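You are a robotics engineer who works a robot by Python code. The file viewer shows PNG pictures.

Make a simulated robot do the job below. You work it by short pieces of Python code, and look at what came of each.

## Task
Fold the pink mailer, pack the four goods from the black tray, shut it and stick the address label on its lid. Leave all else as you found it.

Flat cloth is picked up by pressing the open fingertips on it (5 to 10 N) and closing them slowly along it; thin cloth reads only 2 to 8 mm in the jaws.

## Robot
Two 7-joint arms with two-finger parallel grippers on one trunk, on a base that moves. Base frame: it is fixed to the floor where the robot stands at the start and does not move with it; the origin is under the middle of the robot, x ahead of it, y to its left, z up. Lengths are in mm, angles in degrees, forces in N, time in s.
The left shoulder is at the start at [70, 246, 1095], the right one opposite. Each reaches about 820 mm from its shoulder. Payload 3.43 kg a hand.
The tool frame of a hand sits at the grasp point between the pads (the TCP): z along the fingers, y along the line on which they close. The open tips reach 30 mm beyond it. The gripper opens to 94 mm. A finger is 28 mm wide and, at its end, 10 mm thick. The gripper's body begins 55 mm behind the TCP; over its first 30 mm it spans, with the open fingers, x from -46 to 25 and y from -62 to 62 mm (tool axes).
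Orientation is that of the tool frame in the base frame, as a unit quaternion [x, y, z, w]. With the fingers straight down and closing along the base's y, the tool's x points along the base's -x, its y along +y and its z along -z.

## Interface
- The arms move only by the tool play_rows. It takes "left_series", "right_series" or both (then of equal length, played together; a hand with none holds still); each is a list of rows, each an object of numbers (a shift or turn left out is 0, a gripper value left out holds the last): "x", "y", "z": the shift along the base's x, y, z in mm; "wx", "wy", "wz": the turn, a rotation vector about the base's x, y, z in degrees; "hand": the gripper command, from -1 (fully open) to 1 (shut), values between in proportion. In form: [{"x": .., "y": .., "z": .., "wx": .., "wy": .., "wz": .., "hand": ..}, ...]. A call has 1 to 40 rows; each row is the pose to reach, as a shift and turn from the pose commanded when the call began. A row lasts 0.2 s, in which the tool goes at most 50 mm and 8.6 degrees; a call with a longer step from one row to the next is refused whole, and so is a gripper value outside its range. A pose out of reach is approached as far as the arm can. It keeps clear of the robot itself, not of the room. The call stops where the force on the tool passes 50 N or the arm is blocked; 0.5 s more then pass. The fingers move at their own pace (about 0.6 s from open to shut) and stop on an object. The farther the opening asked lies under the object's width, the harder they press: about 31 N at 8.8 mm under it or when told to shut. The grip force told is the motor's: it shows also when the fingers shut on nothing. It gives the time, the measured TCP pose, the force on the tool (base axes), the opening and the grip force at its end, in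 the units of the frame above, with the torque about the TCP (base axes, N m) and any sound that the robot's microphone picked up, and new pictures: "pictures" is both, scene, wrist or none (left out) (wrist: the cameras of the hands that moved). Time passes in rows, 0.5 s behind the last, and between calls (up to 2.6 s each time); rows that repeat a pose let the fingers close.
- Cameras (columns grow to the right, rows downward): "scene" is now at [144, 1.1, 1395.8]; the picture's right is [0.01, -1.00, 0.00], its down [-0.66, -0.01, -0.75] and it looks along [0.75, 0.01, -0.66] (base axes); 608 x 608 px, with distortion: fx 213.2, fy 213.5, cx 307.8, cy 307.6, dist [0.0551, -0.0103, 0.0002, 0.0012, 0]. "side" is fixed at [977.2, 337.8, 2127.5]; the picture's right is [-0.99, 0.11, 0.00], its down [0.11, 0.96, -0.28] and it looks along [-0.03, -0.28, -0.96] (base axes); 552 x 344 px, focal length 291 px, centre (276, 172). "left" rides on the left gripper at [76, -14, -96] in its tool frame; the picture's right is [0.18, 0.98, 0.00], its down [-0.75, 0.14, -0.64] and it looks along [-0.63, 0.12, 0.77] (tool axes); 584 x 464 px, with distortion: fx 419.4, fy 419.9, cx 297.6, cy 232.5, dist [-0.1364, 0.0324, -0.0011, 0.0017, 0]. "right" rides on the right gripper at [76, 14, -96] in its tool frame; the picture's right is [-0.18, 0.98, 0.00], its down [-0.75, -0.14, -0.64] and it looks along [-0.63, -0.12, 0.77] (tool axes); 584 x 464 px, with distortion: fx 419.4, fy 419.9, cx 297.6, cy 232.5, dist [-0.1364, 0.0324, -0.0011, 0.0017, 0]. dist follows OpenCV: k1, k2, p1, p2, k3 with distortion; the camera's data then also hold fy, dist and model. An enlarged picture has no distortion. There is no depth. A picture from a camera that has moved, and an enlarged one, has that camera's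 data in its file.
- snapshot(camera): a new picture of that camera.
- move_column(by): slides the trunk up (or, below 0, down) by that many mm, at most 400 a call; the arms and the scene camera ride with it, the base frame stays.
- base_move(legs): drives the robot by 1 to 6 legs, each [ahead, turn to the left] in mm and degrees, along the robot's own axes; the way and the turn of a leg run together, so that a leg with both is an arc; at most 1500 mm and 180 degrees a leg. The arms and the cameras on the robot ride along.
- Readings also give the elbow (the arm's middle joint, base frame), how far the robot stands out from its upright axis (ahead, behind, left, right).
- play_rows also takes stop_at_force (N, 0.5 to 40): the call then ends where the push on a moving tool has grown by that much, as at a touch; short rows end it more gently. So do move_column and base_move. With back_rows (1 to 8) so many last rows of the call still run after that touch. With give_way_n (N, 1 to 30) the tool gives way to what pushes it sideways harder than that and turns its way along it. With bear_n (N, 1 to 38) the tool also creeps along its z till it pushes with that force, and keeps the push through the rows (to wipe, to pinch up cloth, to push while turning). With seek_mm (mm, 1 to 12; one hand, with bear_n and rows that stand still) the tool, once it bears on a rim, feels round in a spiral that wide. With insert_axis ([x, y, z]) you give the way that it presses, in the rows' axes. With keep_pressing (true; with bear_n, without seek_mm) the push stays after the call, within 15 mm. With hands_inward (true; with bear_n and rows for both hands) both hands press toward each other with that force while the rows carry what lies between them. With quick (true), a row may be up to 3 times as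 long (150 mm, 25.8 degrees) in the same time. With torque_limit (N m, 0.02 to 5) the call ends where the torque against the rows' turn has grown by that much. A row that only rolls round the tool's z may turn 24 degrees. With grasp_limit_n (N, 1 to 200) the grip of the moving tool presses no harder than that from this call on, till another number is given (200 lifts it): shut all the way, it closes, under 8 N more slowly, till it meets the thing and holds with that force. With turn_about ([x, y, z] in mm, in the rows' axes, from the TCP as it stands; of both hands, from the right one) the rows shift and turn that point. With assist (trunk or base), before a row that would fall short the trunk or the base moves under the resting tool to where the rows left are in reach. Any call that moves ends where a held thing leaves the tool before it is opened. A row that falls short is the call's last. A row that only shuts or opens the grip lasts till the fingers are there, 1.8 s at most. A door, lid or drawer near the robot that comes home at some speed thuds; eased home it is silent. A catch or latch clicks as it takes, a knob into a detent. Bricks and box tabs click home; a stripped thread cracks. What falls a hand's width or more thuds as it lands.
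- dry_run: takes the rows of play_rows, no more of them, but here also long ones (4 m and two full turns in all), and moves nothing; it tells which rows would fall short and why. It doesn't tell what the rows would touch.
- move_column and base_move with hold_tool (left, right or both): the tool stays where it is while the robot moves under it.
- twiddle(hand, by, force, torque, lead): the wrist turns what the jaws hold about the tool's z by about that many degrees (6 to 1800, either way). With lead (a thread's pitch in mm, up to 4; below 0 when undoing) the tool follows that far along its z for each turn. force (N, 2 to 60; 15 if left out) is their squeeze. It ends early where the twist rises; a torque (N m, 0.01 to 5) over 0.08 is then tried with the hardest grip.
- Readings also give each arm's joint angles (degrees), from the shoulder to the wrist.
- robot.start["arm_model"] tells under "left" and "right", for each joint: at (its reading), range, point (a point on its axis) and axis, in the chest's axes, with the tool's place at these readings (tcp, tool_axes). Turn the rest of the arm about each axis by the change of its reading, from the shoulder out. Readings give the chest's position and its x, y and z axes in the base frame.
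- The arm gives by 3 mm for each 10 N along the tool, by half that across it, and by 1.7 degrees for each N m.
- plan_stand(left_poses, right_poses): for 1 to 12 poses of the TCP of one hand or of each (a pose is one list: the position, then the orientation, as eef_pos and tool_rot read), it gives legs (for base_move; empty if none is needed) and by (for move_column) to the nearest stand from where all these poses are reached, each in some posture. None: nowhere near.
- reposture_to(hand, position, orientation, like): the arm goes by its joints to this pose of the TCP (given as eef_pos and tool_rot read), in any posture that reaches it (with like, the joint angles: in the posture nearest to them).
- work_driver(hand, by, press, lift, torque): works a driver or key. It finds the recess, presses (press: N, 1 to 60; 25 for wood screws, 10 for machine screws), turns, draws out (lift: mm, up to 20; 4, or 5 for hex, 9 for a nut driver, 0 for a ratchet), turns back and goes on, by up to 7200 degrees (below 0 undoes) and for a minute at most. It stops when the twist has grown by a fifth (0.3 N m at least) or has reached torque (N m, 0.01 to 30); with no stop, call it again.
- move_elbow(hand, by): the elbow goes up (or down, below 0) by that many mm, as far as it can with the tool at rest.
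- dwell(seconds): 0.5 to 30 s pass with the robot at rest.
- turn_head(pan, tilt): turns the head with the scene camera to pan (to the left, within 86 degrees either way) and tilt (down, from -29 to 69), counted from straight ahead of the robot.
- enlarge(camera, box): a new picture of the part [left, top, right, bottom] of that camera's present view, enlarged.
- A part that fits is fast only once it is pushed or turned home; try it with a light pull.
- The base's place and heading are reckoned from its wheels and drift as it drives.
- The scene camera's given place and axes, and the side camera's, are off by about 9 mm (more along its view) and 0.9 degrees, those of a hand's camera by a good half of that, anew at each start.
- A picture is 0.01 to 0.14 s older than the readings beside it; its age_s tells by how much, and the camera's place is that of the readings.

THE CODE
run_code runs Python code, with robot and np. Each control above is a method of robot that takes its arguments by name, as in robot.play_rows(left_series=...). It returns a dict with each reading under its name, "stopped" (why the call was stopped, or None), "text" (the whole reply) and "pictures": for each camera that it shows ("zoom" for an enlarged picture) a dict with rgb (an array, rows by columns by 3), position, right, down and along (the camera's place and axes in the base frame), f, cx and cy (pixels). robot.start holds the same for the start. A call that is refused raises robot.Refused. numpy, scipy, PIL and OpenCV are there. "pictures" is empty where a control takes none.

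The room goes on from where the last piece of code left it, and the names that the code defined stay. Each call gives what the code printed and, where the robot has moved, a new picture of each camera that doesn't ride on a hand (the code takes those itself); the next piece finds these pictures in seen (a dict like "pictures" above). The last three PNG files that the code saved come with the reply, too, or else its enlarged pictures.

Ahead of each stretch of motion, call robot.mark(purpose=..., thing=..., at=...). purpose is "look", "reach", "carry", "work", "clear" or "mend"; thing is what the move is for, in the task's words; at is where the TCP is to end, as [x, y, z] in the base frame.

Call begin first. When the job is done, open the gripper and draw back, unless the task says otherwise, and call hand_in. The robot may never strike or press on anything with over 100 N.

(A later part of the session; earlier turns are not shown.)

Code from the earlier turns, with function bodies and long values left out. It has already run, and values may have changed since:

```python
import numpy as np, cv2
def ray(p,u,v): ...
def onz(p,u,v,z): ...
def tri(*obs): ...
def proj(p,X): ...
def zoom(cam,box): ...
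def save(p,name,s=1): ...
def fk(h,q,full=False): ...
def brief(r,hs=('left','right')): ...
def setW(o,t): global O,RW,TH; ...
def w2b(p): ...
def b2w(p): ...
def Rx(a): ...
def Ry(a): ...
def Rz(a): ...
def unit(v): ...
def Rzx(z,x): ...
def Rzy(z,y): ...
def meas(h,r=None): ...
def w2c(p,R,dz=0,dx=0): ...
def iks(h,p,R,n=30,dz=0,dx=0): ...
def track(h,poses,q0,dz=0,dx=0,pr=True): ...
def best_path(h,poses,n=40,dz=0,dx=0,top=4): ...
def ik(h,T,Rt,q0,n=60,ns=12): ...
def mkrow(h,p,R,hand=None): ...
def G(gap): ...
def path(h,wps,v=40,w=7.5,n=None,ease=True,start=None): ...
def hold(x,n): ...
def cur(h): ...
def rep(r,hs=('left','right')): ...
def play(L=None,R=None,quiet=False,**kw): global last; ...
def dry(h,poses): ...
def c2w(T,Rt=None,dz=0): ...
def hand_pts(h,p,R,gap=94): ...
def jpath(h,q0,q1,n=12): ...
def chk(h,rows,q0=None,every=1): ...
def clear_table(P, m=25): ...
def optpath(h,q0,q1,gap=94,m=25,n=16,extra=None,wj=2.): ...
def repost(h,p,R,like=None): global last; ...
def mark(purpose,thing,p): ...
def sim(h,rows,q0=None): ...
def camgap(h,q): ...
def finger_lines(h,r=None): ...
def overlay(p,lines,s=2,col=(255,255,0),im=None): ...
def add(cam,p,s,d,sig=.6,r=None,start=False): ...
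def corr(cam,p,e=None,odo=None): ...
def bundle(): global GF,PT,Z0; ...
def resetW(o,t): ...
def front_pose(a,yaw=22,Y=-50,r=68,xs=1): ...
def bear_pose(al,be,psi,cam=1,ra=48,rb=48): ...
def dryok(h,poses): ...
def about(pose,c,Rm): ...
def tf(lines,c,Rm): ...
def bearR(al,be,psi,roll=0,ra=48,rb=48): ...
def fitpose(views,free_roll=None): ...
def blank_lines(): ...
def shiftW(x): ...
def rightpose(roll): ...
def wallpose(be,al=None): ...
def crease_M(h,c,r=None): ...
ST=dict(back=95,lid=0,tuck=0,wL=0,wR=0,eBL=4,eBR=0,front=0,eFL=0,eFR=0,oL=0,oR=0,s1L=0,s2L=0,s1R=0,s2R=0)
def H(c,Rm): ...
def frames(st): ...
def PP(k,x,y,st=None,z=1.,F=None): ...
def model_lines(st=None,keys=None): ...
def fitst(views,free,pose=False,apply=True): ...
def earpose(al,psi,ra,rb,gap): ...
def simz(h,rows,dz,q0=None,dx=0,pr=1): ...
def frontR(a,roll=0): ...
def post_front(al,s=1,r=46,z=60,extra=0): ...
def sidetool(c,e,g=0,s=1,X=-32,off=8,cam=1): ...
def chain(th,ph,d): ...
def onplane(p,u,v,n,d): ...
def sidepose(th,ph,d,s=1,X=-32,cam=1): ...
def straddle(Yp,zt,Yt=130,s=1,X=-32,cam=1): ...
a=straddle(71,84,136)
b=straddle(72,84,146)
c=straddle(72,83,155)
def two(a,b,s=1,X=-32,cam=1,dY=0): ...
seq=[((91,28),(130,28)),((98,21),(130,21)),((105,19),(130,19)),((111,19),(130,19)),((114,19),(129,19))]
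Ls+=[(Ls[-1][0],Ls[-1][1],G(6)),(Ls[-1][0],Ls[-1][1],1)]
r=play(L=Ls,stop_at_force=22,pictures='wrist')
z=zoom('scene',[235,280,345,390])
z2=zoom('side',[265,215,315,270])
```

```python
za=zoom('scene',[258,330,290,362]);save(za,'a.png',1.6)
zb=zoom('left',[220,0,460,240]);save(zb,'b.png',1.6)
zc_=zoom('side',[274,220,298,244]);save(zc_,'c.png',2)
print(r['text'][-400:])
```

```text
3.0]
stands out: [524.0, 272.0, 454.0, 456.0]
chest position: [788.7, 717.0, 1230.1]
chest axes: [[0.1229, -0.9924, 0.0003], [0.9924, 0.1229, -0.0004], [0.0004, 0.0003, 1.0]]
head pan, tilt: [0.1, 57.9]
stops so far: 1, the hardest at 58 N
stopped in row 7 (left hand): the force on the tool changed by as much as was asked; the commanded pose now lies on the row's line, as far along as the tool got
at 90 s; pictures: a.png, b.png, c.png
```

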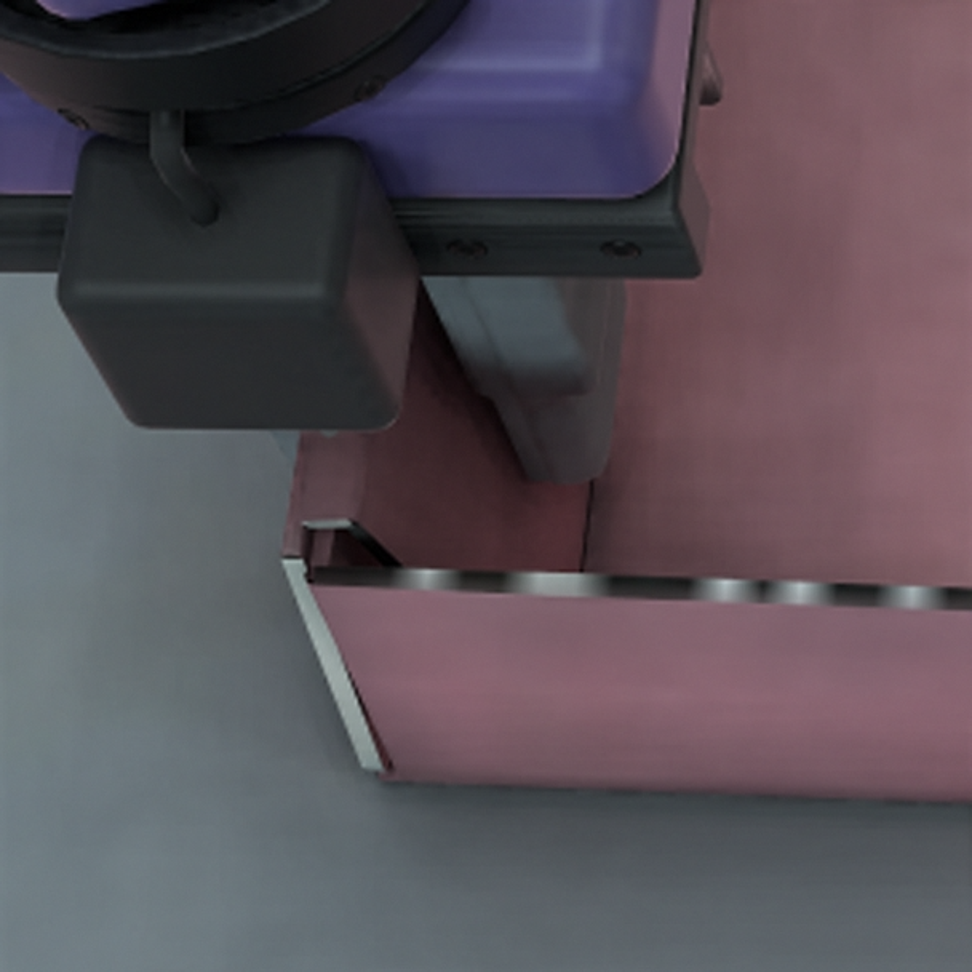

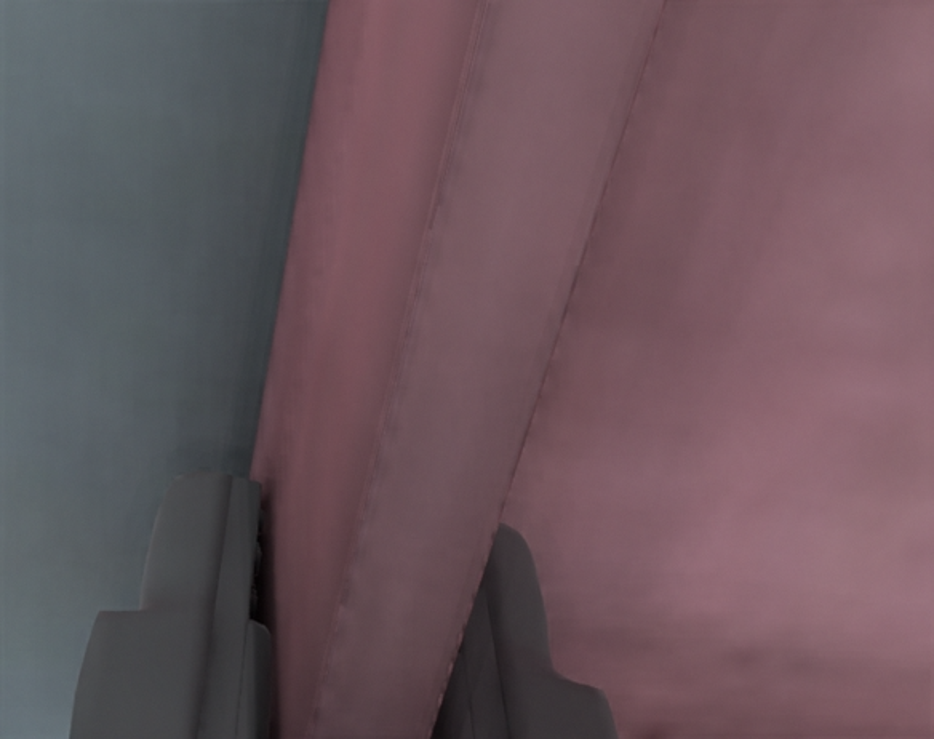

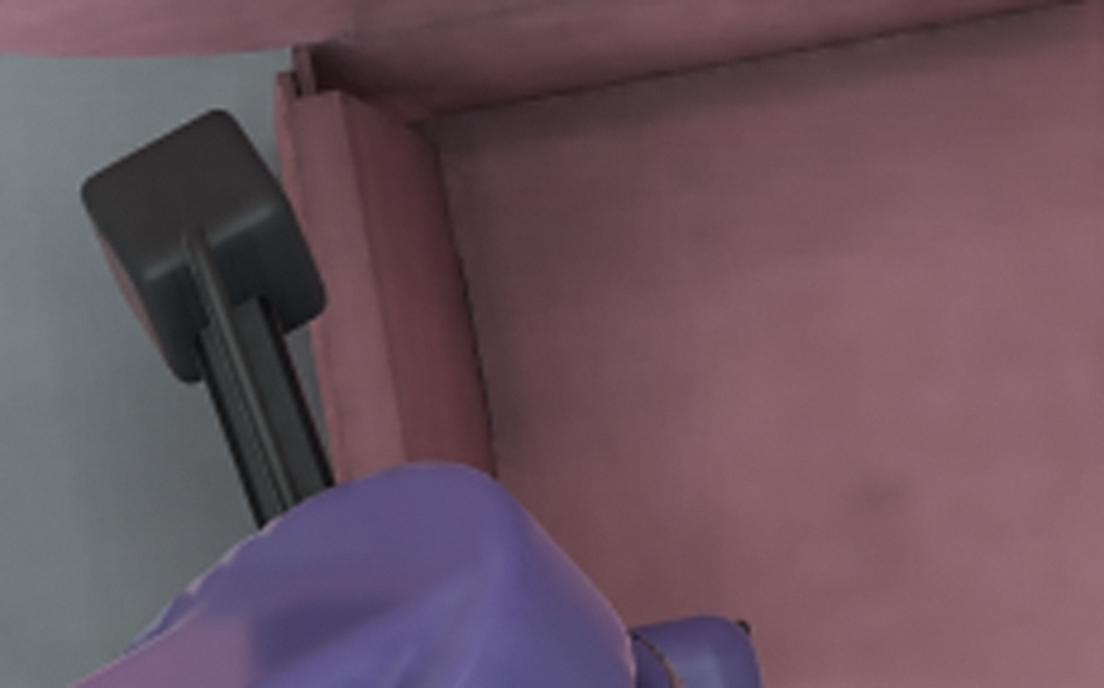

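```python
A=corr('scene',za);S=corr('side',zc_);Lw=corr('left',zb)
for n,uv,X in[('outer foot',(372,770),-79),('outer top',(293,560),-79),('wall top corner',(312,578),-78.5),('spine out',(305,525),-75),('spine in',(350,523),-75),('inner edge',(398,565),-74.5)]:
    print(n,onplane(A,uv[0]/1.6,uv[1]/1.6,[1,0,0],X))
for zz in(2.3,5,8): print('foot',zz,onplane(A,590/1.6,520/1.6,[0,0,1],zz),onplane(S,438/2,147/2,[0,0,1],zz))
print('side: spine',onplane(S,338/2,93/2,[0,0,1],83),onplane(S,296/2,97/2,[0,0,1],83),'slot R',onplane(corr('side',z2),1067/2,60/2,[0,0,1],2.3))
print(meas('left'))
```

```text
outer foot [-79.  125.2  10.6]
outer top [-79.  124.6  82. ]
wall top corner [-78.5 123.4  75.2]
spine out [-75.  123.6  83. ]
spine in [-75.  118.1  84.1]
inner edge [-74.5 114.4  70.1]
foot 2.3 [-40.7 102.3   2.3] [ 74.4 102.9   2.3]
foot 5 [-41.8 101.9   5. ] [ 74.2 103.1   5. ]
foot 8 [-43.  101.5   8. ] [ 73.9 103.2   8. ]
side: spine [ 77.  119.1  83. ] [ 77.5 125.2  83. ] slot R [  59.6 -118.3    2.3]
(array([-30.9, 120.7,  56. ]), array([[ 1. , -0. ,  0. ],
       [-0. , -1. , -0.1],
       [ 0. ,  0.1, -1. ]]))
at 90 s; pictures: none, as the robot has not moved
```

```python
mark('work','pink mailer: left side wall',two((116,8),(140,8))[0])
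p,R,_=cur('left')
r=play(L=[(p+[0,-1,0],R,G(26)),two((102,19),(133,19),X=-36),two((98,9.5),(133,9.5),X=-38),two((98,9),(133,9),X=-38)],stop_at_force=15)
if not r['stopped']:
    r=play(L=[two((Y,9),(Y+35,9),X=-38) for Y in(103,108,113,118,121)],stop_at_force=18,pictures='wrist')
za=zoom('scene',[255,300,320,365]);save(za,'a.png',1.8)
zc_=zoom('side',[265,215,315,270]);save(zc_,'c.png',2)
```

```text
t=91.1 stop=None
 left p [-38.  115.1  38.1] dp [ 0.  -0.4 -0.9] dw [ 1.4  0.2 -0. ] F [1.5 3.8 4.3] M [-0.18, 0.05, 0.0] gap 35.1 gf 3.5 q [95, 26, 50, 106, 66, 63, 61]
 right p [-78.3 -47.4  70.3] dp [ 2.2 -0.9  0.9] dw [ 0.1 -0.7 -0.2] F [ 1.2 -3.5  2.4] M [0.07, -0.06, 0.0] gap 7.0 gf 26.6 q [105, 31, 39, 121, 66, 25, -2]
 left joints allow a turn about the tool's z of: [240.0, -190.0]
 stops so far: 1, the hardest at 58 N
t=92.1 stop=stopped in row 3 (left hand): the held thing left the tool; the commanded pose is now the measured one
 left p [-37.4 118.1  38.3] dp [0. 0. 0.] dw [0. 0. 0.] F [-0.5  0.4 -0.1] M [-0.07, -0.01, 0.04] gap 35.0 gf 0.8 q [95, 27, 50, 106, 66, 63, 61]
 right p [-79.1 -45.6  70.3] dp [1.4 0.9 0.9] dw [ 0.1 -0.7 -0.1] F [ 0.3 -0.   0.6] M [0.01, -0.03, -0.03] gap 7.0 gf 26.5 q [105, 31, 40, 121, 67, 26, -2]
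 left joints allow a turn about the tool's z of: [230.0, -190.0]
 stops so far: 1, the hardest at 58 N
 stopped in row 3 (left hand): the held thing left the tool; the commanded pose is now the measured one
at 92 s; pictures: scene, side, a.png, c.png
```

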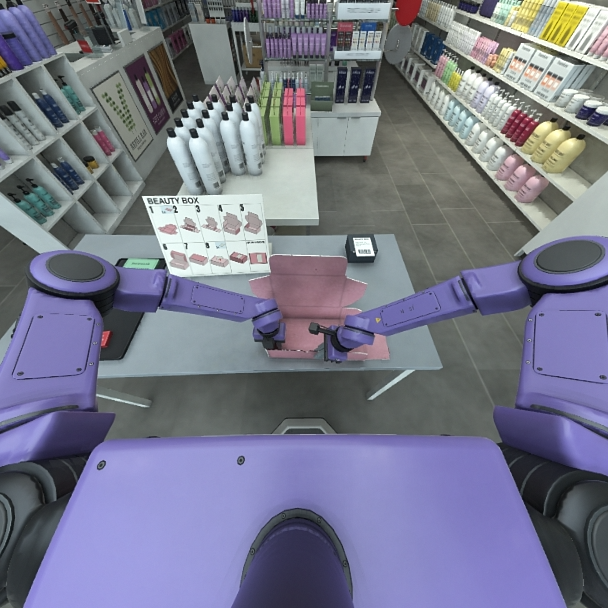

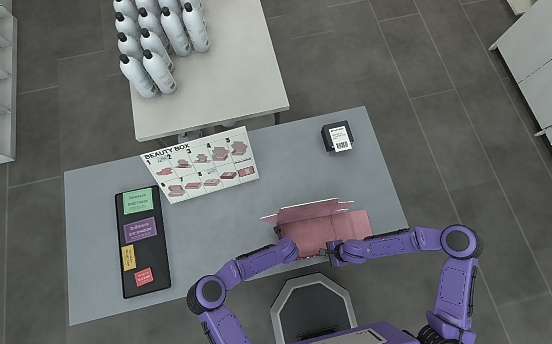

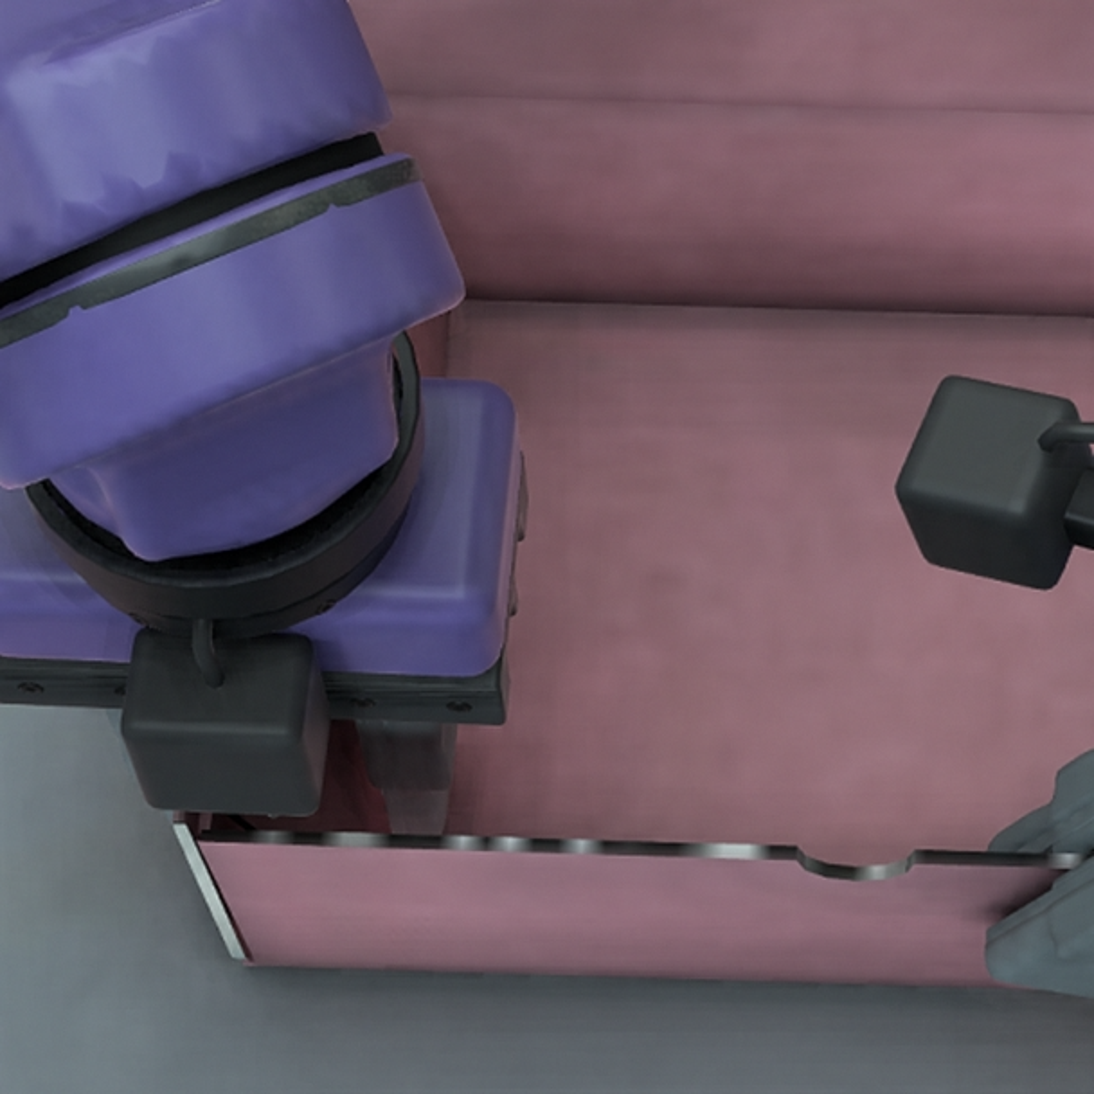

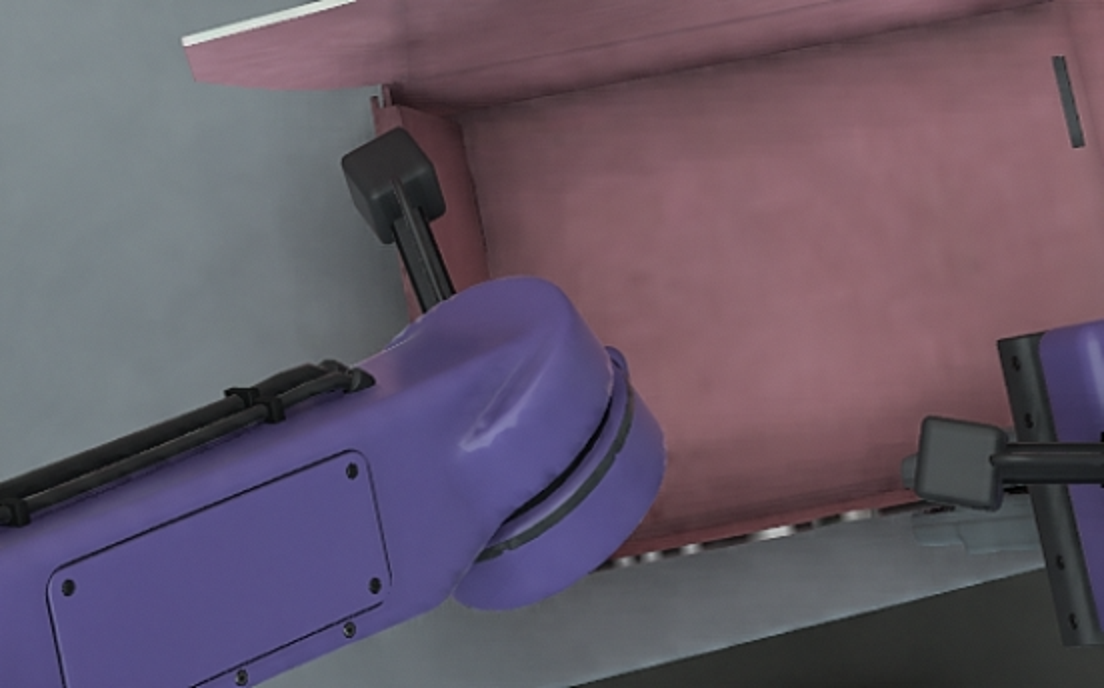

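```python
r=play(L=[two((Y,8),(Y+35,8),X=-38) for Y in(105,110,115,119,122)],stop_at_force=18,pictures='wrist')
za=zoom('scene',[255,300,320,365]);save(za,'a.png',1.8)
zc_=zoom('side',[265,215,315,270]);save(zc_,'c.png',2)
save(r['pictures']['left'],'b.png',1.5)
```

```text
t=93.7 stop=None
 left p [-37.6 132.8  39.7] dp [ 0.4 -6.7  1.7] dw [-1.  -0.3 -0. ] F [ -0.7 -14.7   3.4] M [-0.53, 0.03, 0.15] gap 37.0 gf 7.9 q [96, 31, 49, 108, 66, 60, 60]
 right p [-77.8 -42.4  71.7] dp [2.7 4.1 2.3] dw [ 0.4 -0.7  0.4] F [ 0.1 14.9 -0.3] M [0.02, -0.08, 0.1] gap 7.0 gf 26.3 q [105, 30, 40, 121, 66, 25, -1]
 left joints allow a turn about the tool's z of: [230.0, -180.0]
 stops so far: 1, the hardest at 58 N
at 94 s; pictures: scene, side, a.png, c.png, b.png
```

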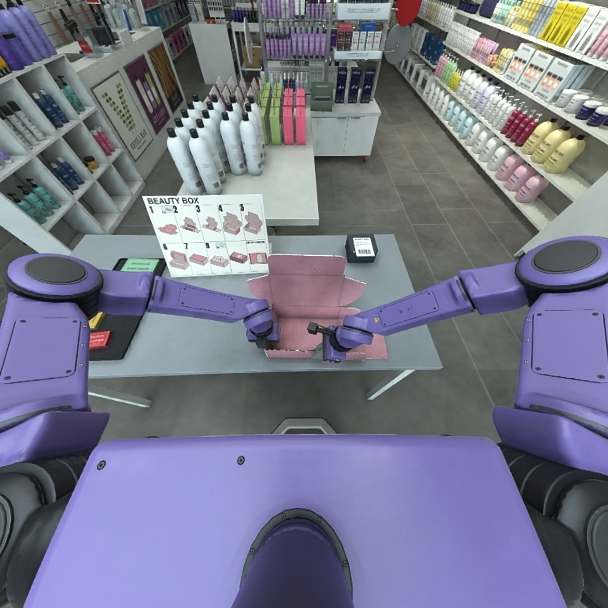

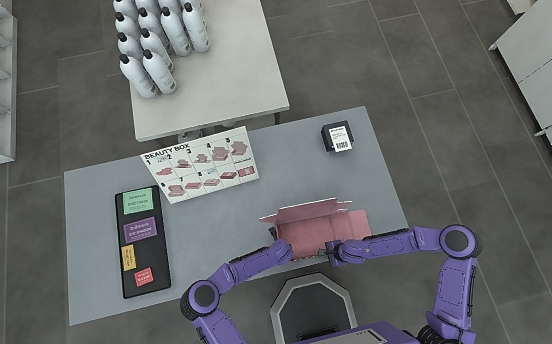

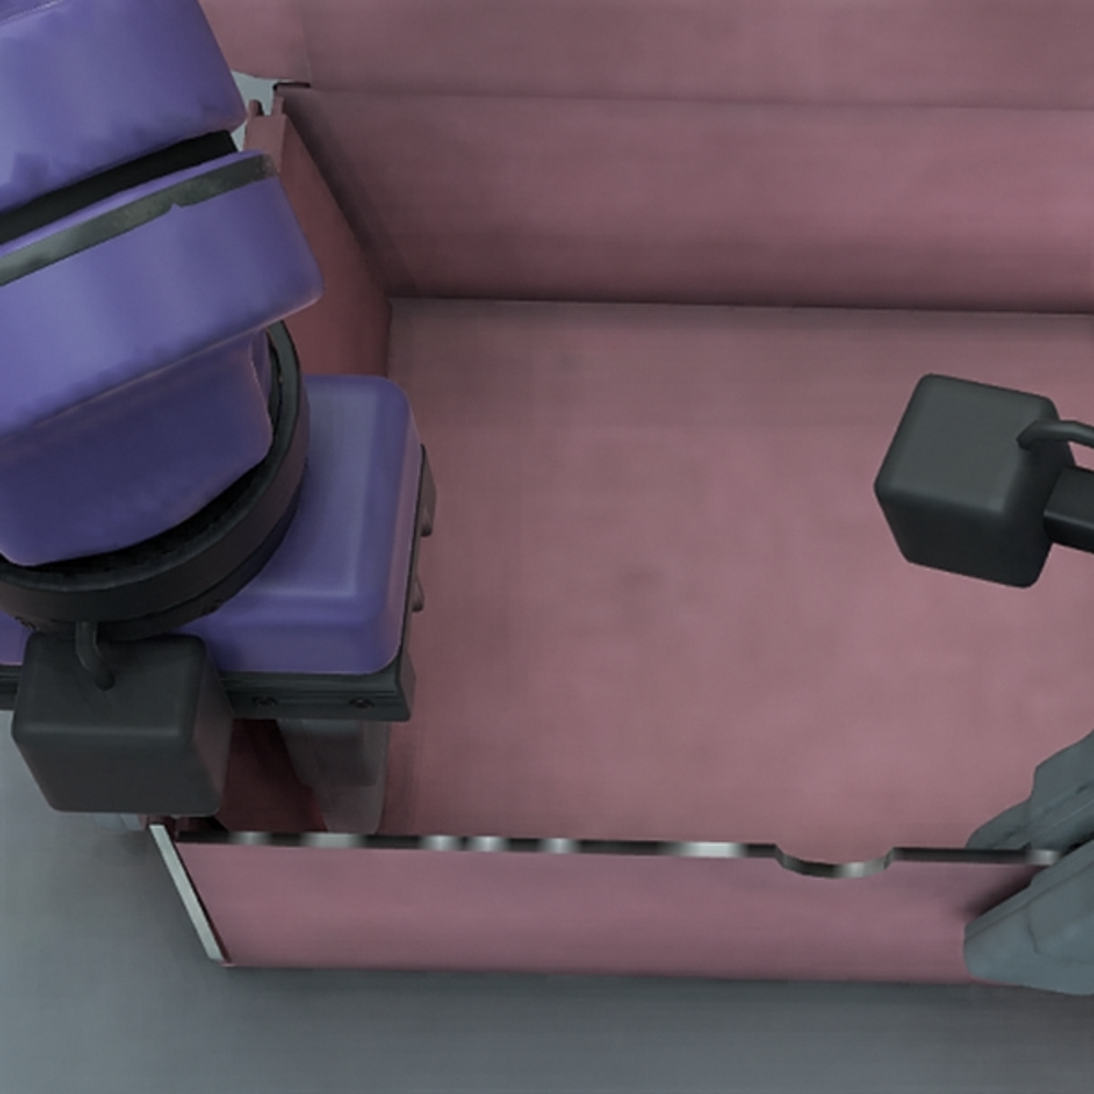

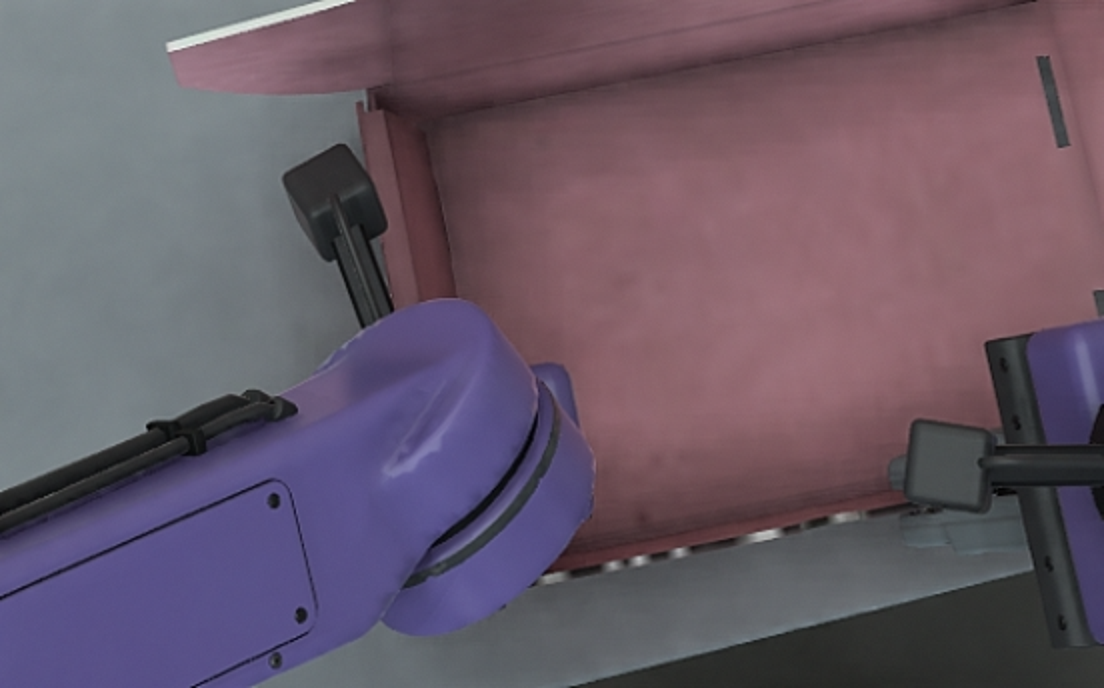

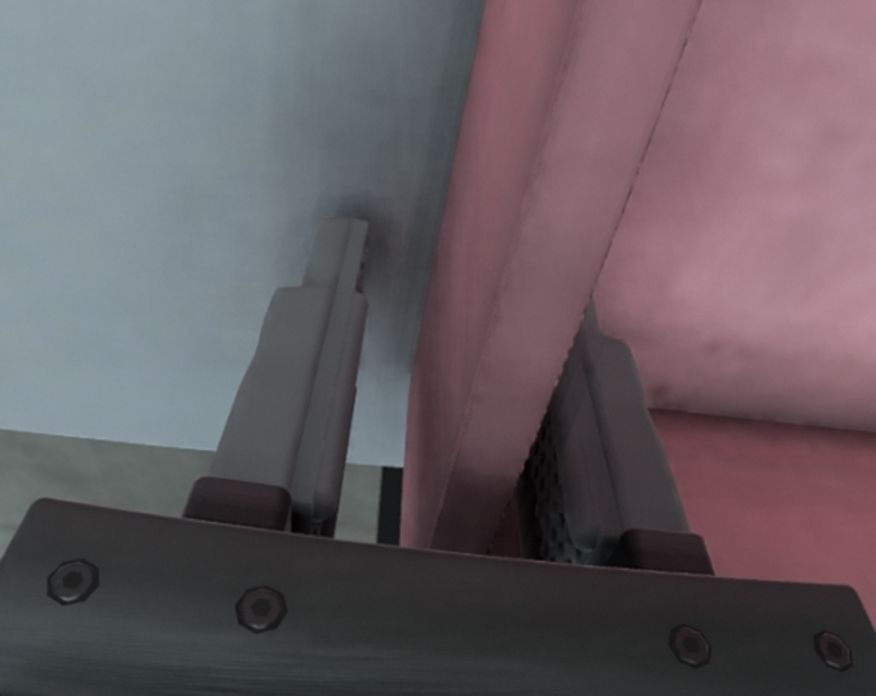

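```python
p,R,_=cur('right')
r=play(L=[two((Y,8),(Y+35,8),X=-38) for Y in(125,128,131,133)],R=[(p+[0,-d,0],R,1) for d in(1,2,2.5,2.5)],stop_at_force=14,pictures='wrist')
za=zoom('scene',[255,300,320,365]);save(za,'a.png',1.8)
zc_=zoom('side',[265,215,315,270]);save(zc_,'c.png',2)
```

```text
t=95.0 stop=stopped in row 4 (left hand): the force on the tool changed by as much as was asked; the commanded pose now lies on the row's line, as far along as the tool got
 left p [-38.3 138.6  39.7] dp [0. 0. 0.] dw [0. 0. 0.] F [0.4 0.2 0.7] M [-0.03, 0.0, -0.01] gap 40.6 gf 2.0 q [96, 32, 49, 109, 66, 60, 59]
 right p [-77.9 -42.2  71.4] dp [0. 0. 0.] dw [0. 0. 0.] F [-0.5  0.7  1.4] M [0.32, -0.03, 0.09] gap 7.0 gf 27.2 q [105, 30, 40, 121, 66, 25, -1]
 left joints allow a turn about the tool's z of: [230.0, -180.0]
 right joints allow a turn about the tool's z of: [250.0, -350.0]
 stops so far: 1, the hardest at 58 N
 stopped in row 4 (left hand): the force on the tool changed by as much as was asked; the commanded pose now lies on the row's line, as far along as the tool got
at 95 s; pictures: scene, side, a.png, c.png
```

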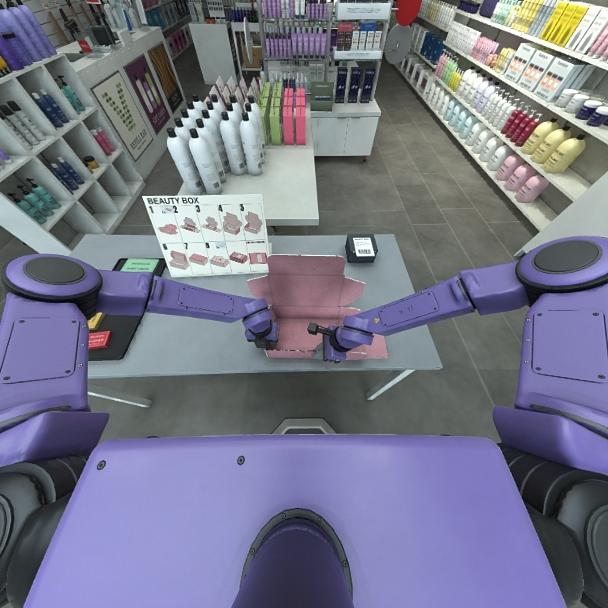

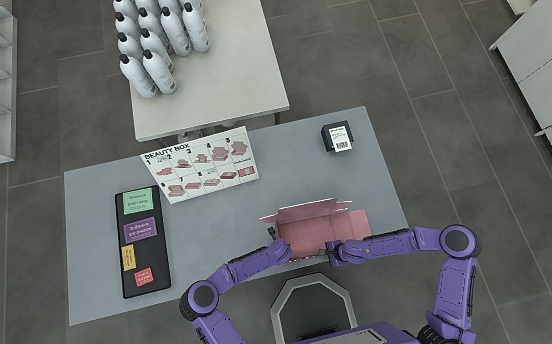

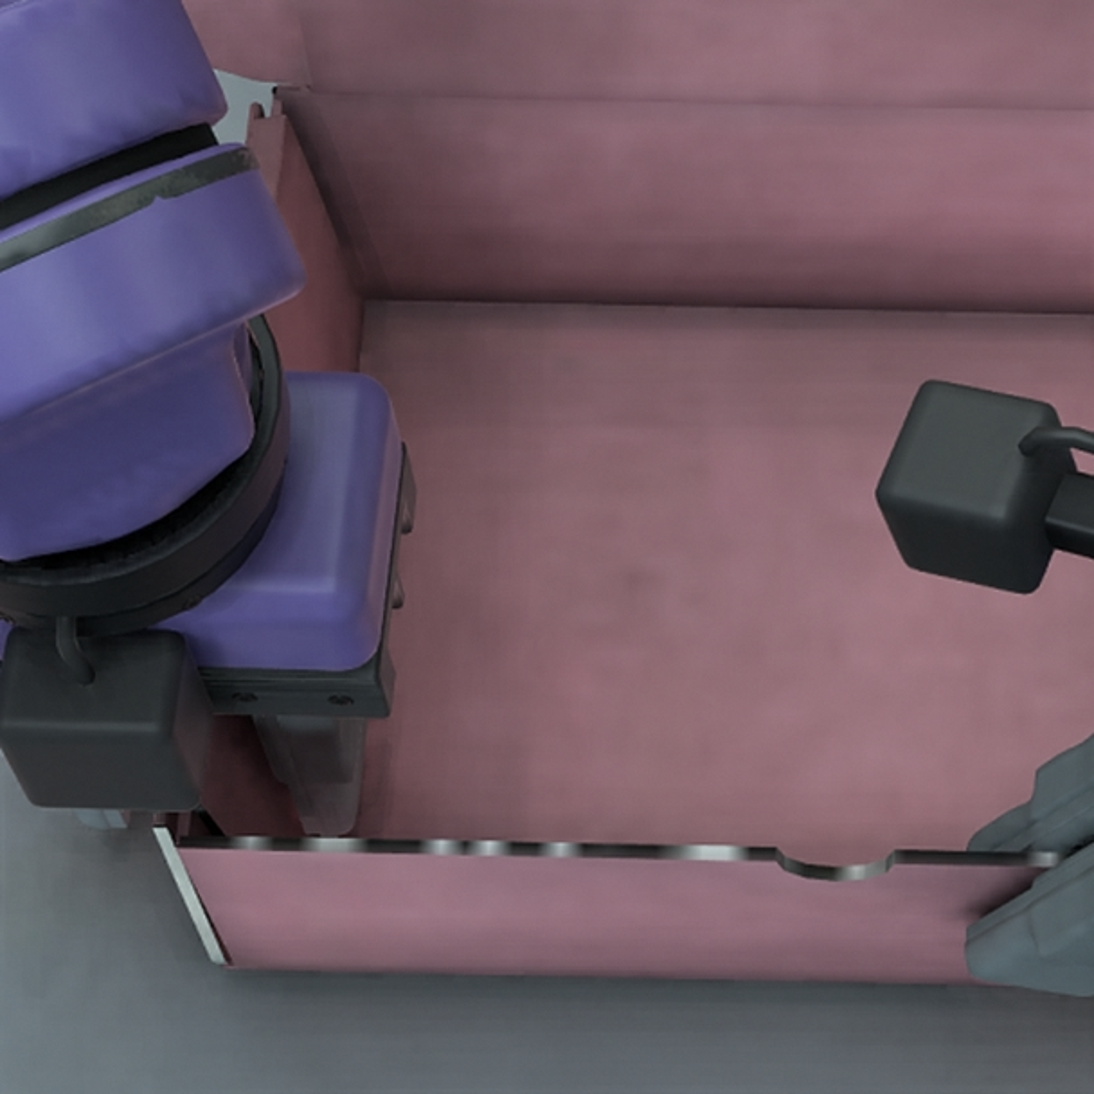

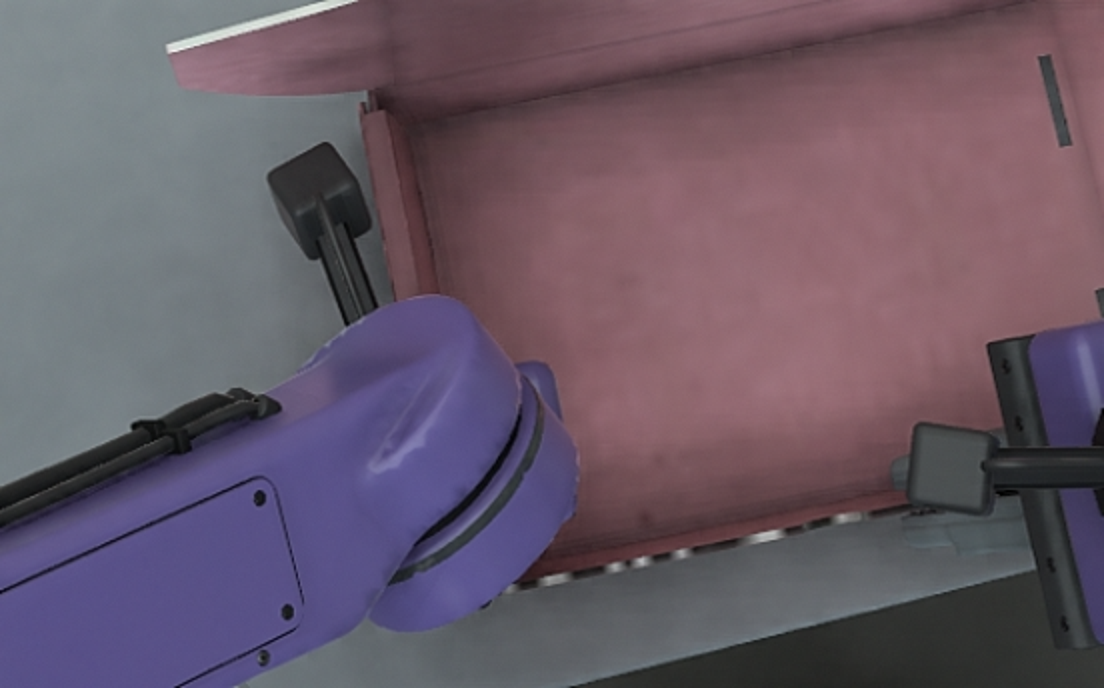

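```python
z=zoom('scene',[240,270,400,375]);overlay(corr('scene',z),model_lines()).save('a.png')
zb=zoom('scene',[262,298,290,326]);save(zb,'b.png',1.6)
zc_=zoom('side',[272,220,296,244]);save(zc_,'c.png',2)
print(r['text'][-500:])
```

```text
250.0, -350.0]
trunk travel left (down, up): [-810.0, 30.0]
robot x, y, heading: [792.3, 717.8, -83.1]
stands out: [518.0, 272.0, 455.0, 452.0]
chest position: [788.4, 716.6, 1230.3]
chest axes: [[0.1226, -0.9925, -0.0001], [0.9925, 0.1226, -0.0001], [0.0002, -0.0001, 1.0]]
head pan, tilt: [0.1, 57.9]
stops so far: 1, the hardest at 58 N
stopped in row 4 (left hand): the force on the tool changed by as much as was asked; the commanded pose now lies on the row's line, as far along as the tool got
at 95 s; pictures: a.png, b.png, c.png
```

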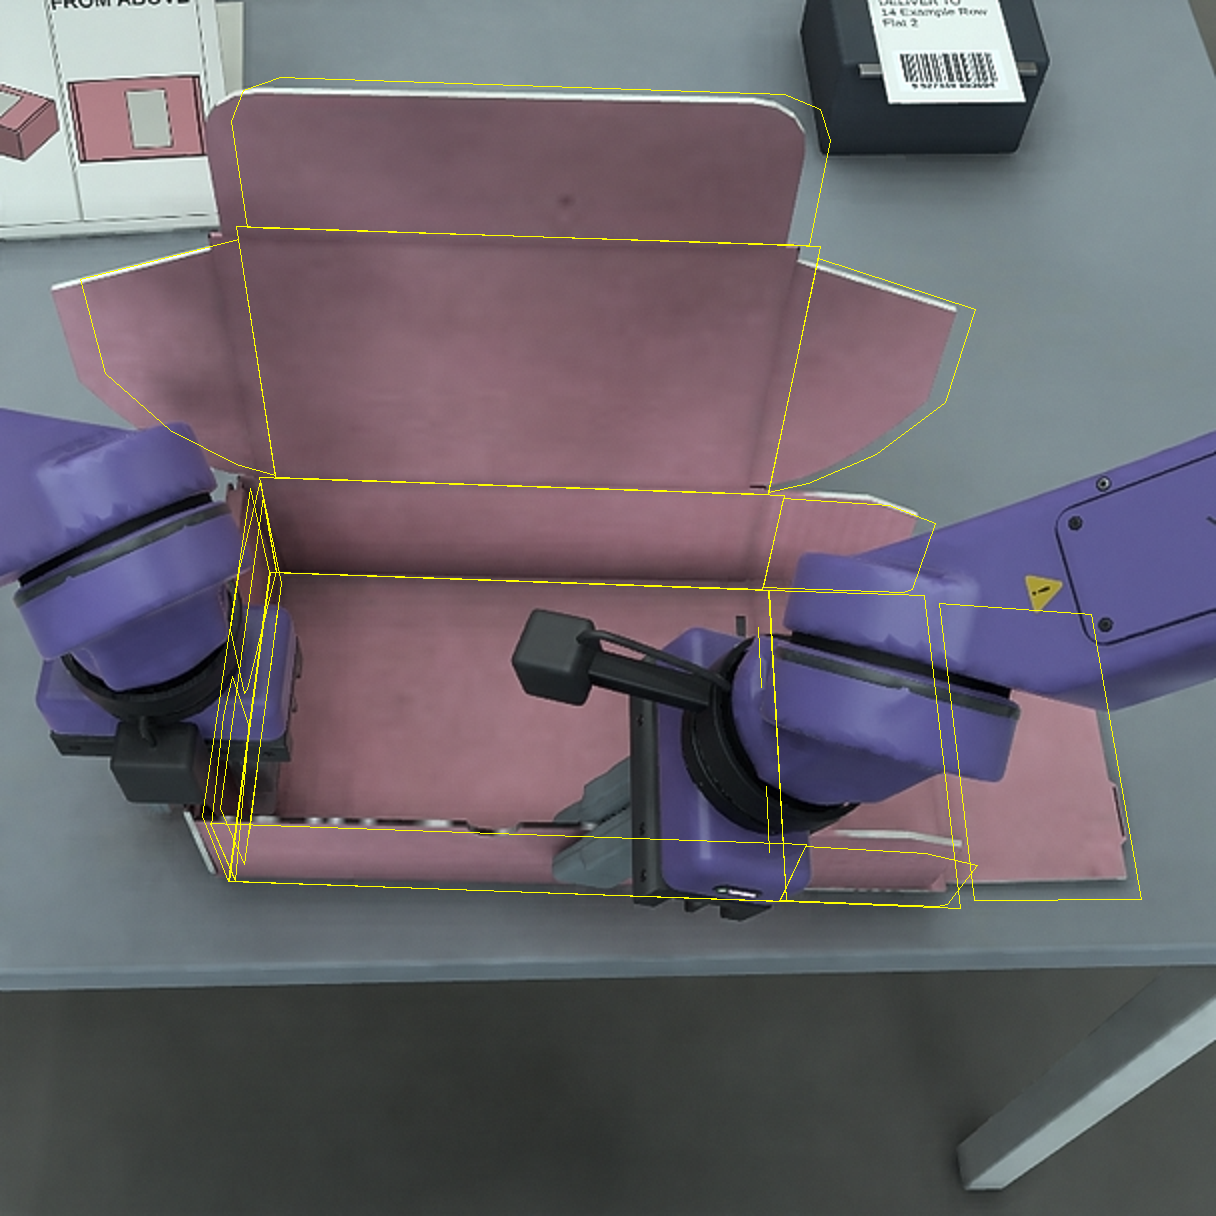

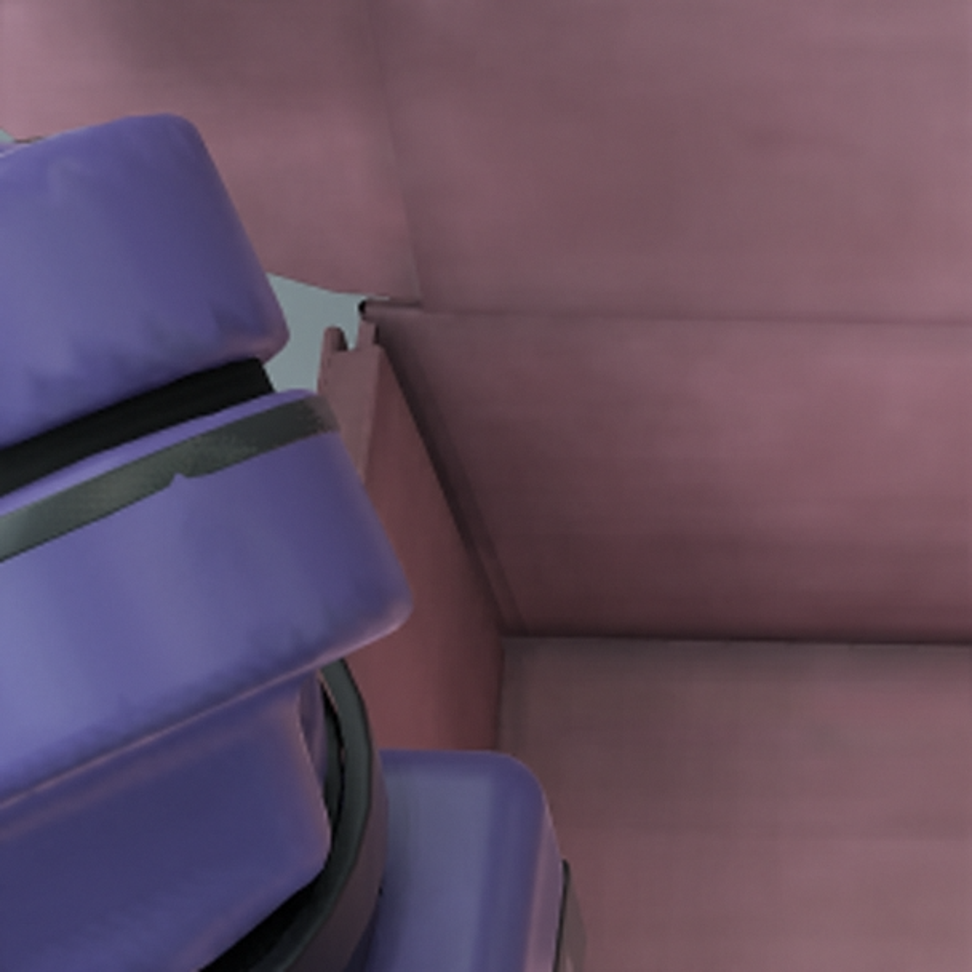

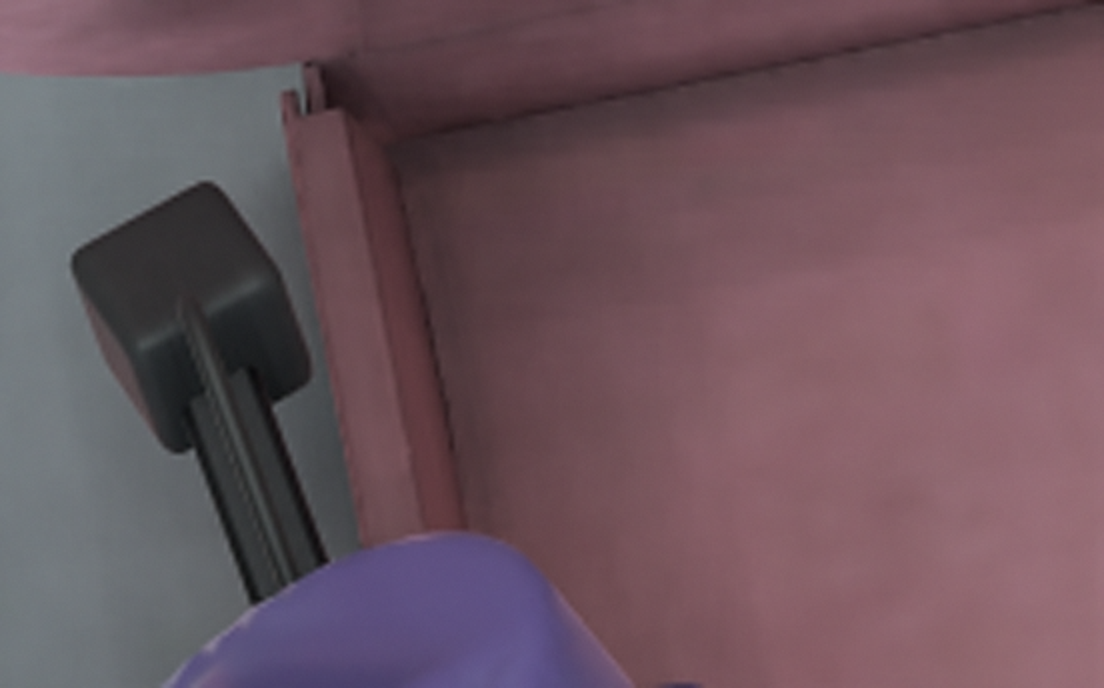

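```python
x=fitst([('scene',z,2,[(('iR',-72.8,-285),(1126,879)),(('oR',-80,-203),(945,890)),(('wR',279,-182),(955,309)),(('wL',279,182),(52,289)),(('base',57.8,-118.6),(740,617)),(('oL',-80,126.5),(213,873)),(('lid',310.5,114.5),(209,235))]),
('scene',zb,1.6,[(('back',156,122),(361,306))])],['back','lid'],pose=True)
A=corr('scene',zb);S=corr('side',zc_)
print('foot',onplane(A,501/1.6,660/1.6,[0,0,1],2.3),onplane(A,497/1.6,745/1.6,[0,0,1],2.3),onplane(S,398/2,172/2,[0,0,1],2.3),onplane(S,462/2,520/2,[0,0,1],2.3))
print('spine in',onplane(A,380/1.6,348/1.6,[1,0,0],75.5),onplane(S,341/2,109/2,[0,0,1],80),'outer top',onplane(A,333/1.6,328/1.6,[1,0,0],80),onplane(S,289/2,92/2,[0,0,1],78))
print(meas('left'),meas('right'))
```

```text
{'back': 86.6, 'lid': -0.9} [4.3 8.2 0.9] res [-1.9  0.  -1.   0.3 -1.9 -0.5  0.5  0.2 -0.6 -0.8  0.1  0.7 -0.2  0.6  1.2  0.2]
foot [ 72.8 110.7   2.3] [ 58.9 109.9   2.3] [ 70.7 109.2   2.3] [ 17.  109.7   2.3]
spine in [ 75.5 118.2  80.7] [ 74.  117.9  80. ] outer top [ 80.  125.3  78.4] [ 78.1 124.9  78. ]
(array([-40.5, 131.1,  39.7]), array([[ 1., -0.,  0.],
       [-0., -1., -0.],
       [ 0.,  0., -1.]])) (array([-83. , -49. ,  71.4]), array([[-0. ,  1. ,  0. ],
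       [ 0.9, -0. ,  0.4],
       [ 0.4,  0. , -0.9]]))
at 95 s; pictures: none, as the robot has not moved
```

```python
def tipL(Y,z=7.5,tilt=7,g=36,s=1,X=-55,cam=1): 
    return two((Y,z),(Y+g*np.cos(np.radians(tilt)),z+g*np.sin(np.radians(tilt))),s=s,X=X,cam=cam)
p,R,_=cur('right');R=about(front_pose(0,22+3.4)[0:2],[-80,0,1],Ry(88.5))[1] if False else R
r=play(L=[tipL(107,9,3,38,X=-45),tipL(107,7.5,7,36),tipL(108,7.5,7,36)],R=[(p,R,1)],grasp_limit_n=200)
Ys=[113,119,125,130,135,139]
r=play(L=[tipL(Y) for Y in Ys],R=[(p+[0,-(Y-110)*.28,0],R,1) for Y in Ys],stop_at_force=35,pictures='wrist')
z=zoom('scene',[240,270,400,375]);overlay(corr('scene',z),model_lines()).save('a.png')
zc_=zoom('side',[265,215,315,270]);save(zc_,'c.png',2)
```

```text
t=96.4 stop=None
 left p [-54.5 121.5  35.7] dp [ 0.5 -0.7 -3.8] dw [1.  0.2 0.5] F [ 0.3 -0.2 -0.2] M [0.02, -0.02, -0.03] gap 35.3 gf 0.0 q [97, 23, 48, 108, 64, 68, 65]
 right p [-83.  -49.9  71.1] dp [ 0.  -0.8 -0.3] dw [ 0.1  0.  -0.1] F [ 0.8 -0.5 -0.7] M [-0.09, -0.02, 0.0] gap 7.0 gf 26.6 q [105, 31, 40, 121, 66, 25, -1]
 left joints allow a turn about the tool's z of: [240.0, -200.0]
 right joints allow a turn about the tool's z of: [250.0, -350.0]
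 stops so far: 1, the hardest at 58 N
t=98.6 stop=stopped in row 6 (left hand): the force on the tool changed by as much as was asked; the commanded pose now lies on the row's line, as far along as the tool got
 left p [-54.5 138.3  42.3] dp [0. 0. 0.] dw [0. 0. 0.] F [0.1 0.2 0. ] M [-0.0, -0.04, 0.03] gap 46.2 gf 4.1 q [98, 28, 47, 110, 63, 66, 63]
 right p [-82.3 -47.1  72.1] dp [0. 0. 0.] dw [0. 0. 0.] F [-0.4  0.7  2.4] M [-0.24, -0.11, 0.06] gap 7.0 gf 27.0 q [105, 31, 40, 121, 67, 24, -2]
 left joints allow a turn about the tool's z of: [240.0, -190.0]
 right joints allow a turn about the tool's z of: [250.0, -350.0]
 heard: click, click
 stops so far: 1, the hardest at 58 N
 stopped in row 6 (left hand): the force on the tool changed by as much as was asked; the commanded pose now lies on the row's line, as far along as the tool got
at 99 s; pictures: scene, side, a.png, c.png
```

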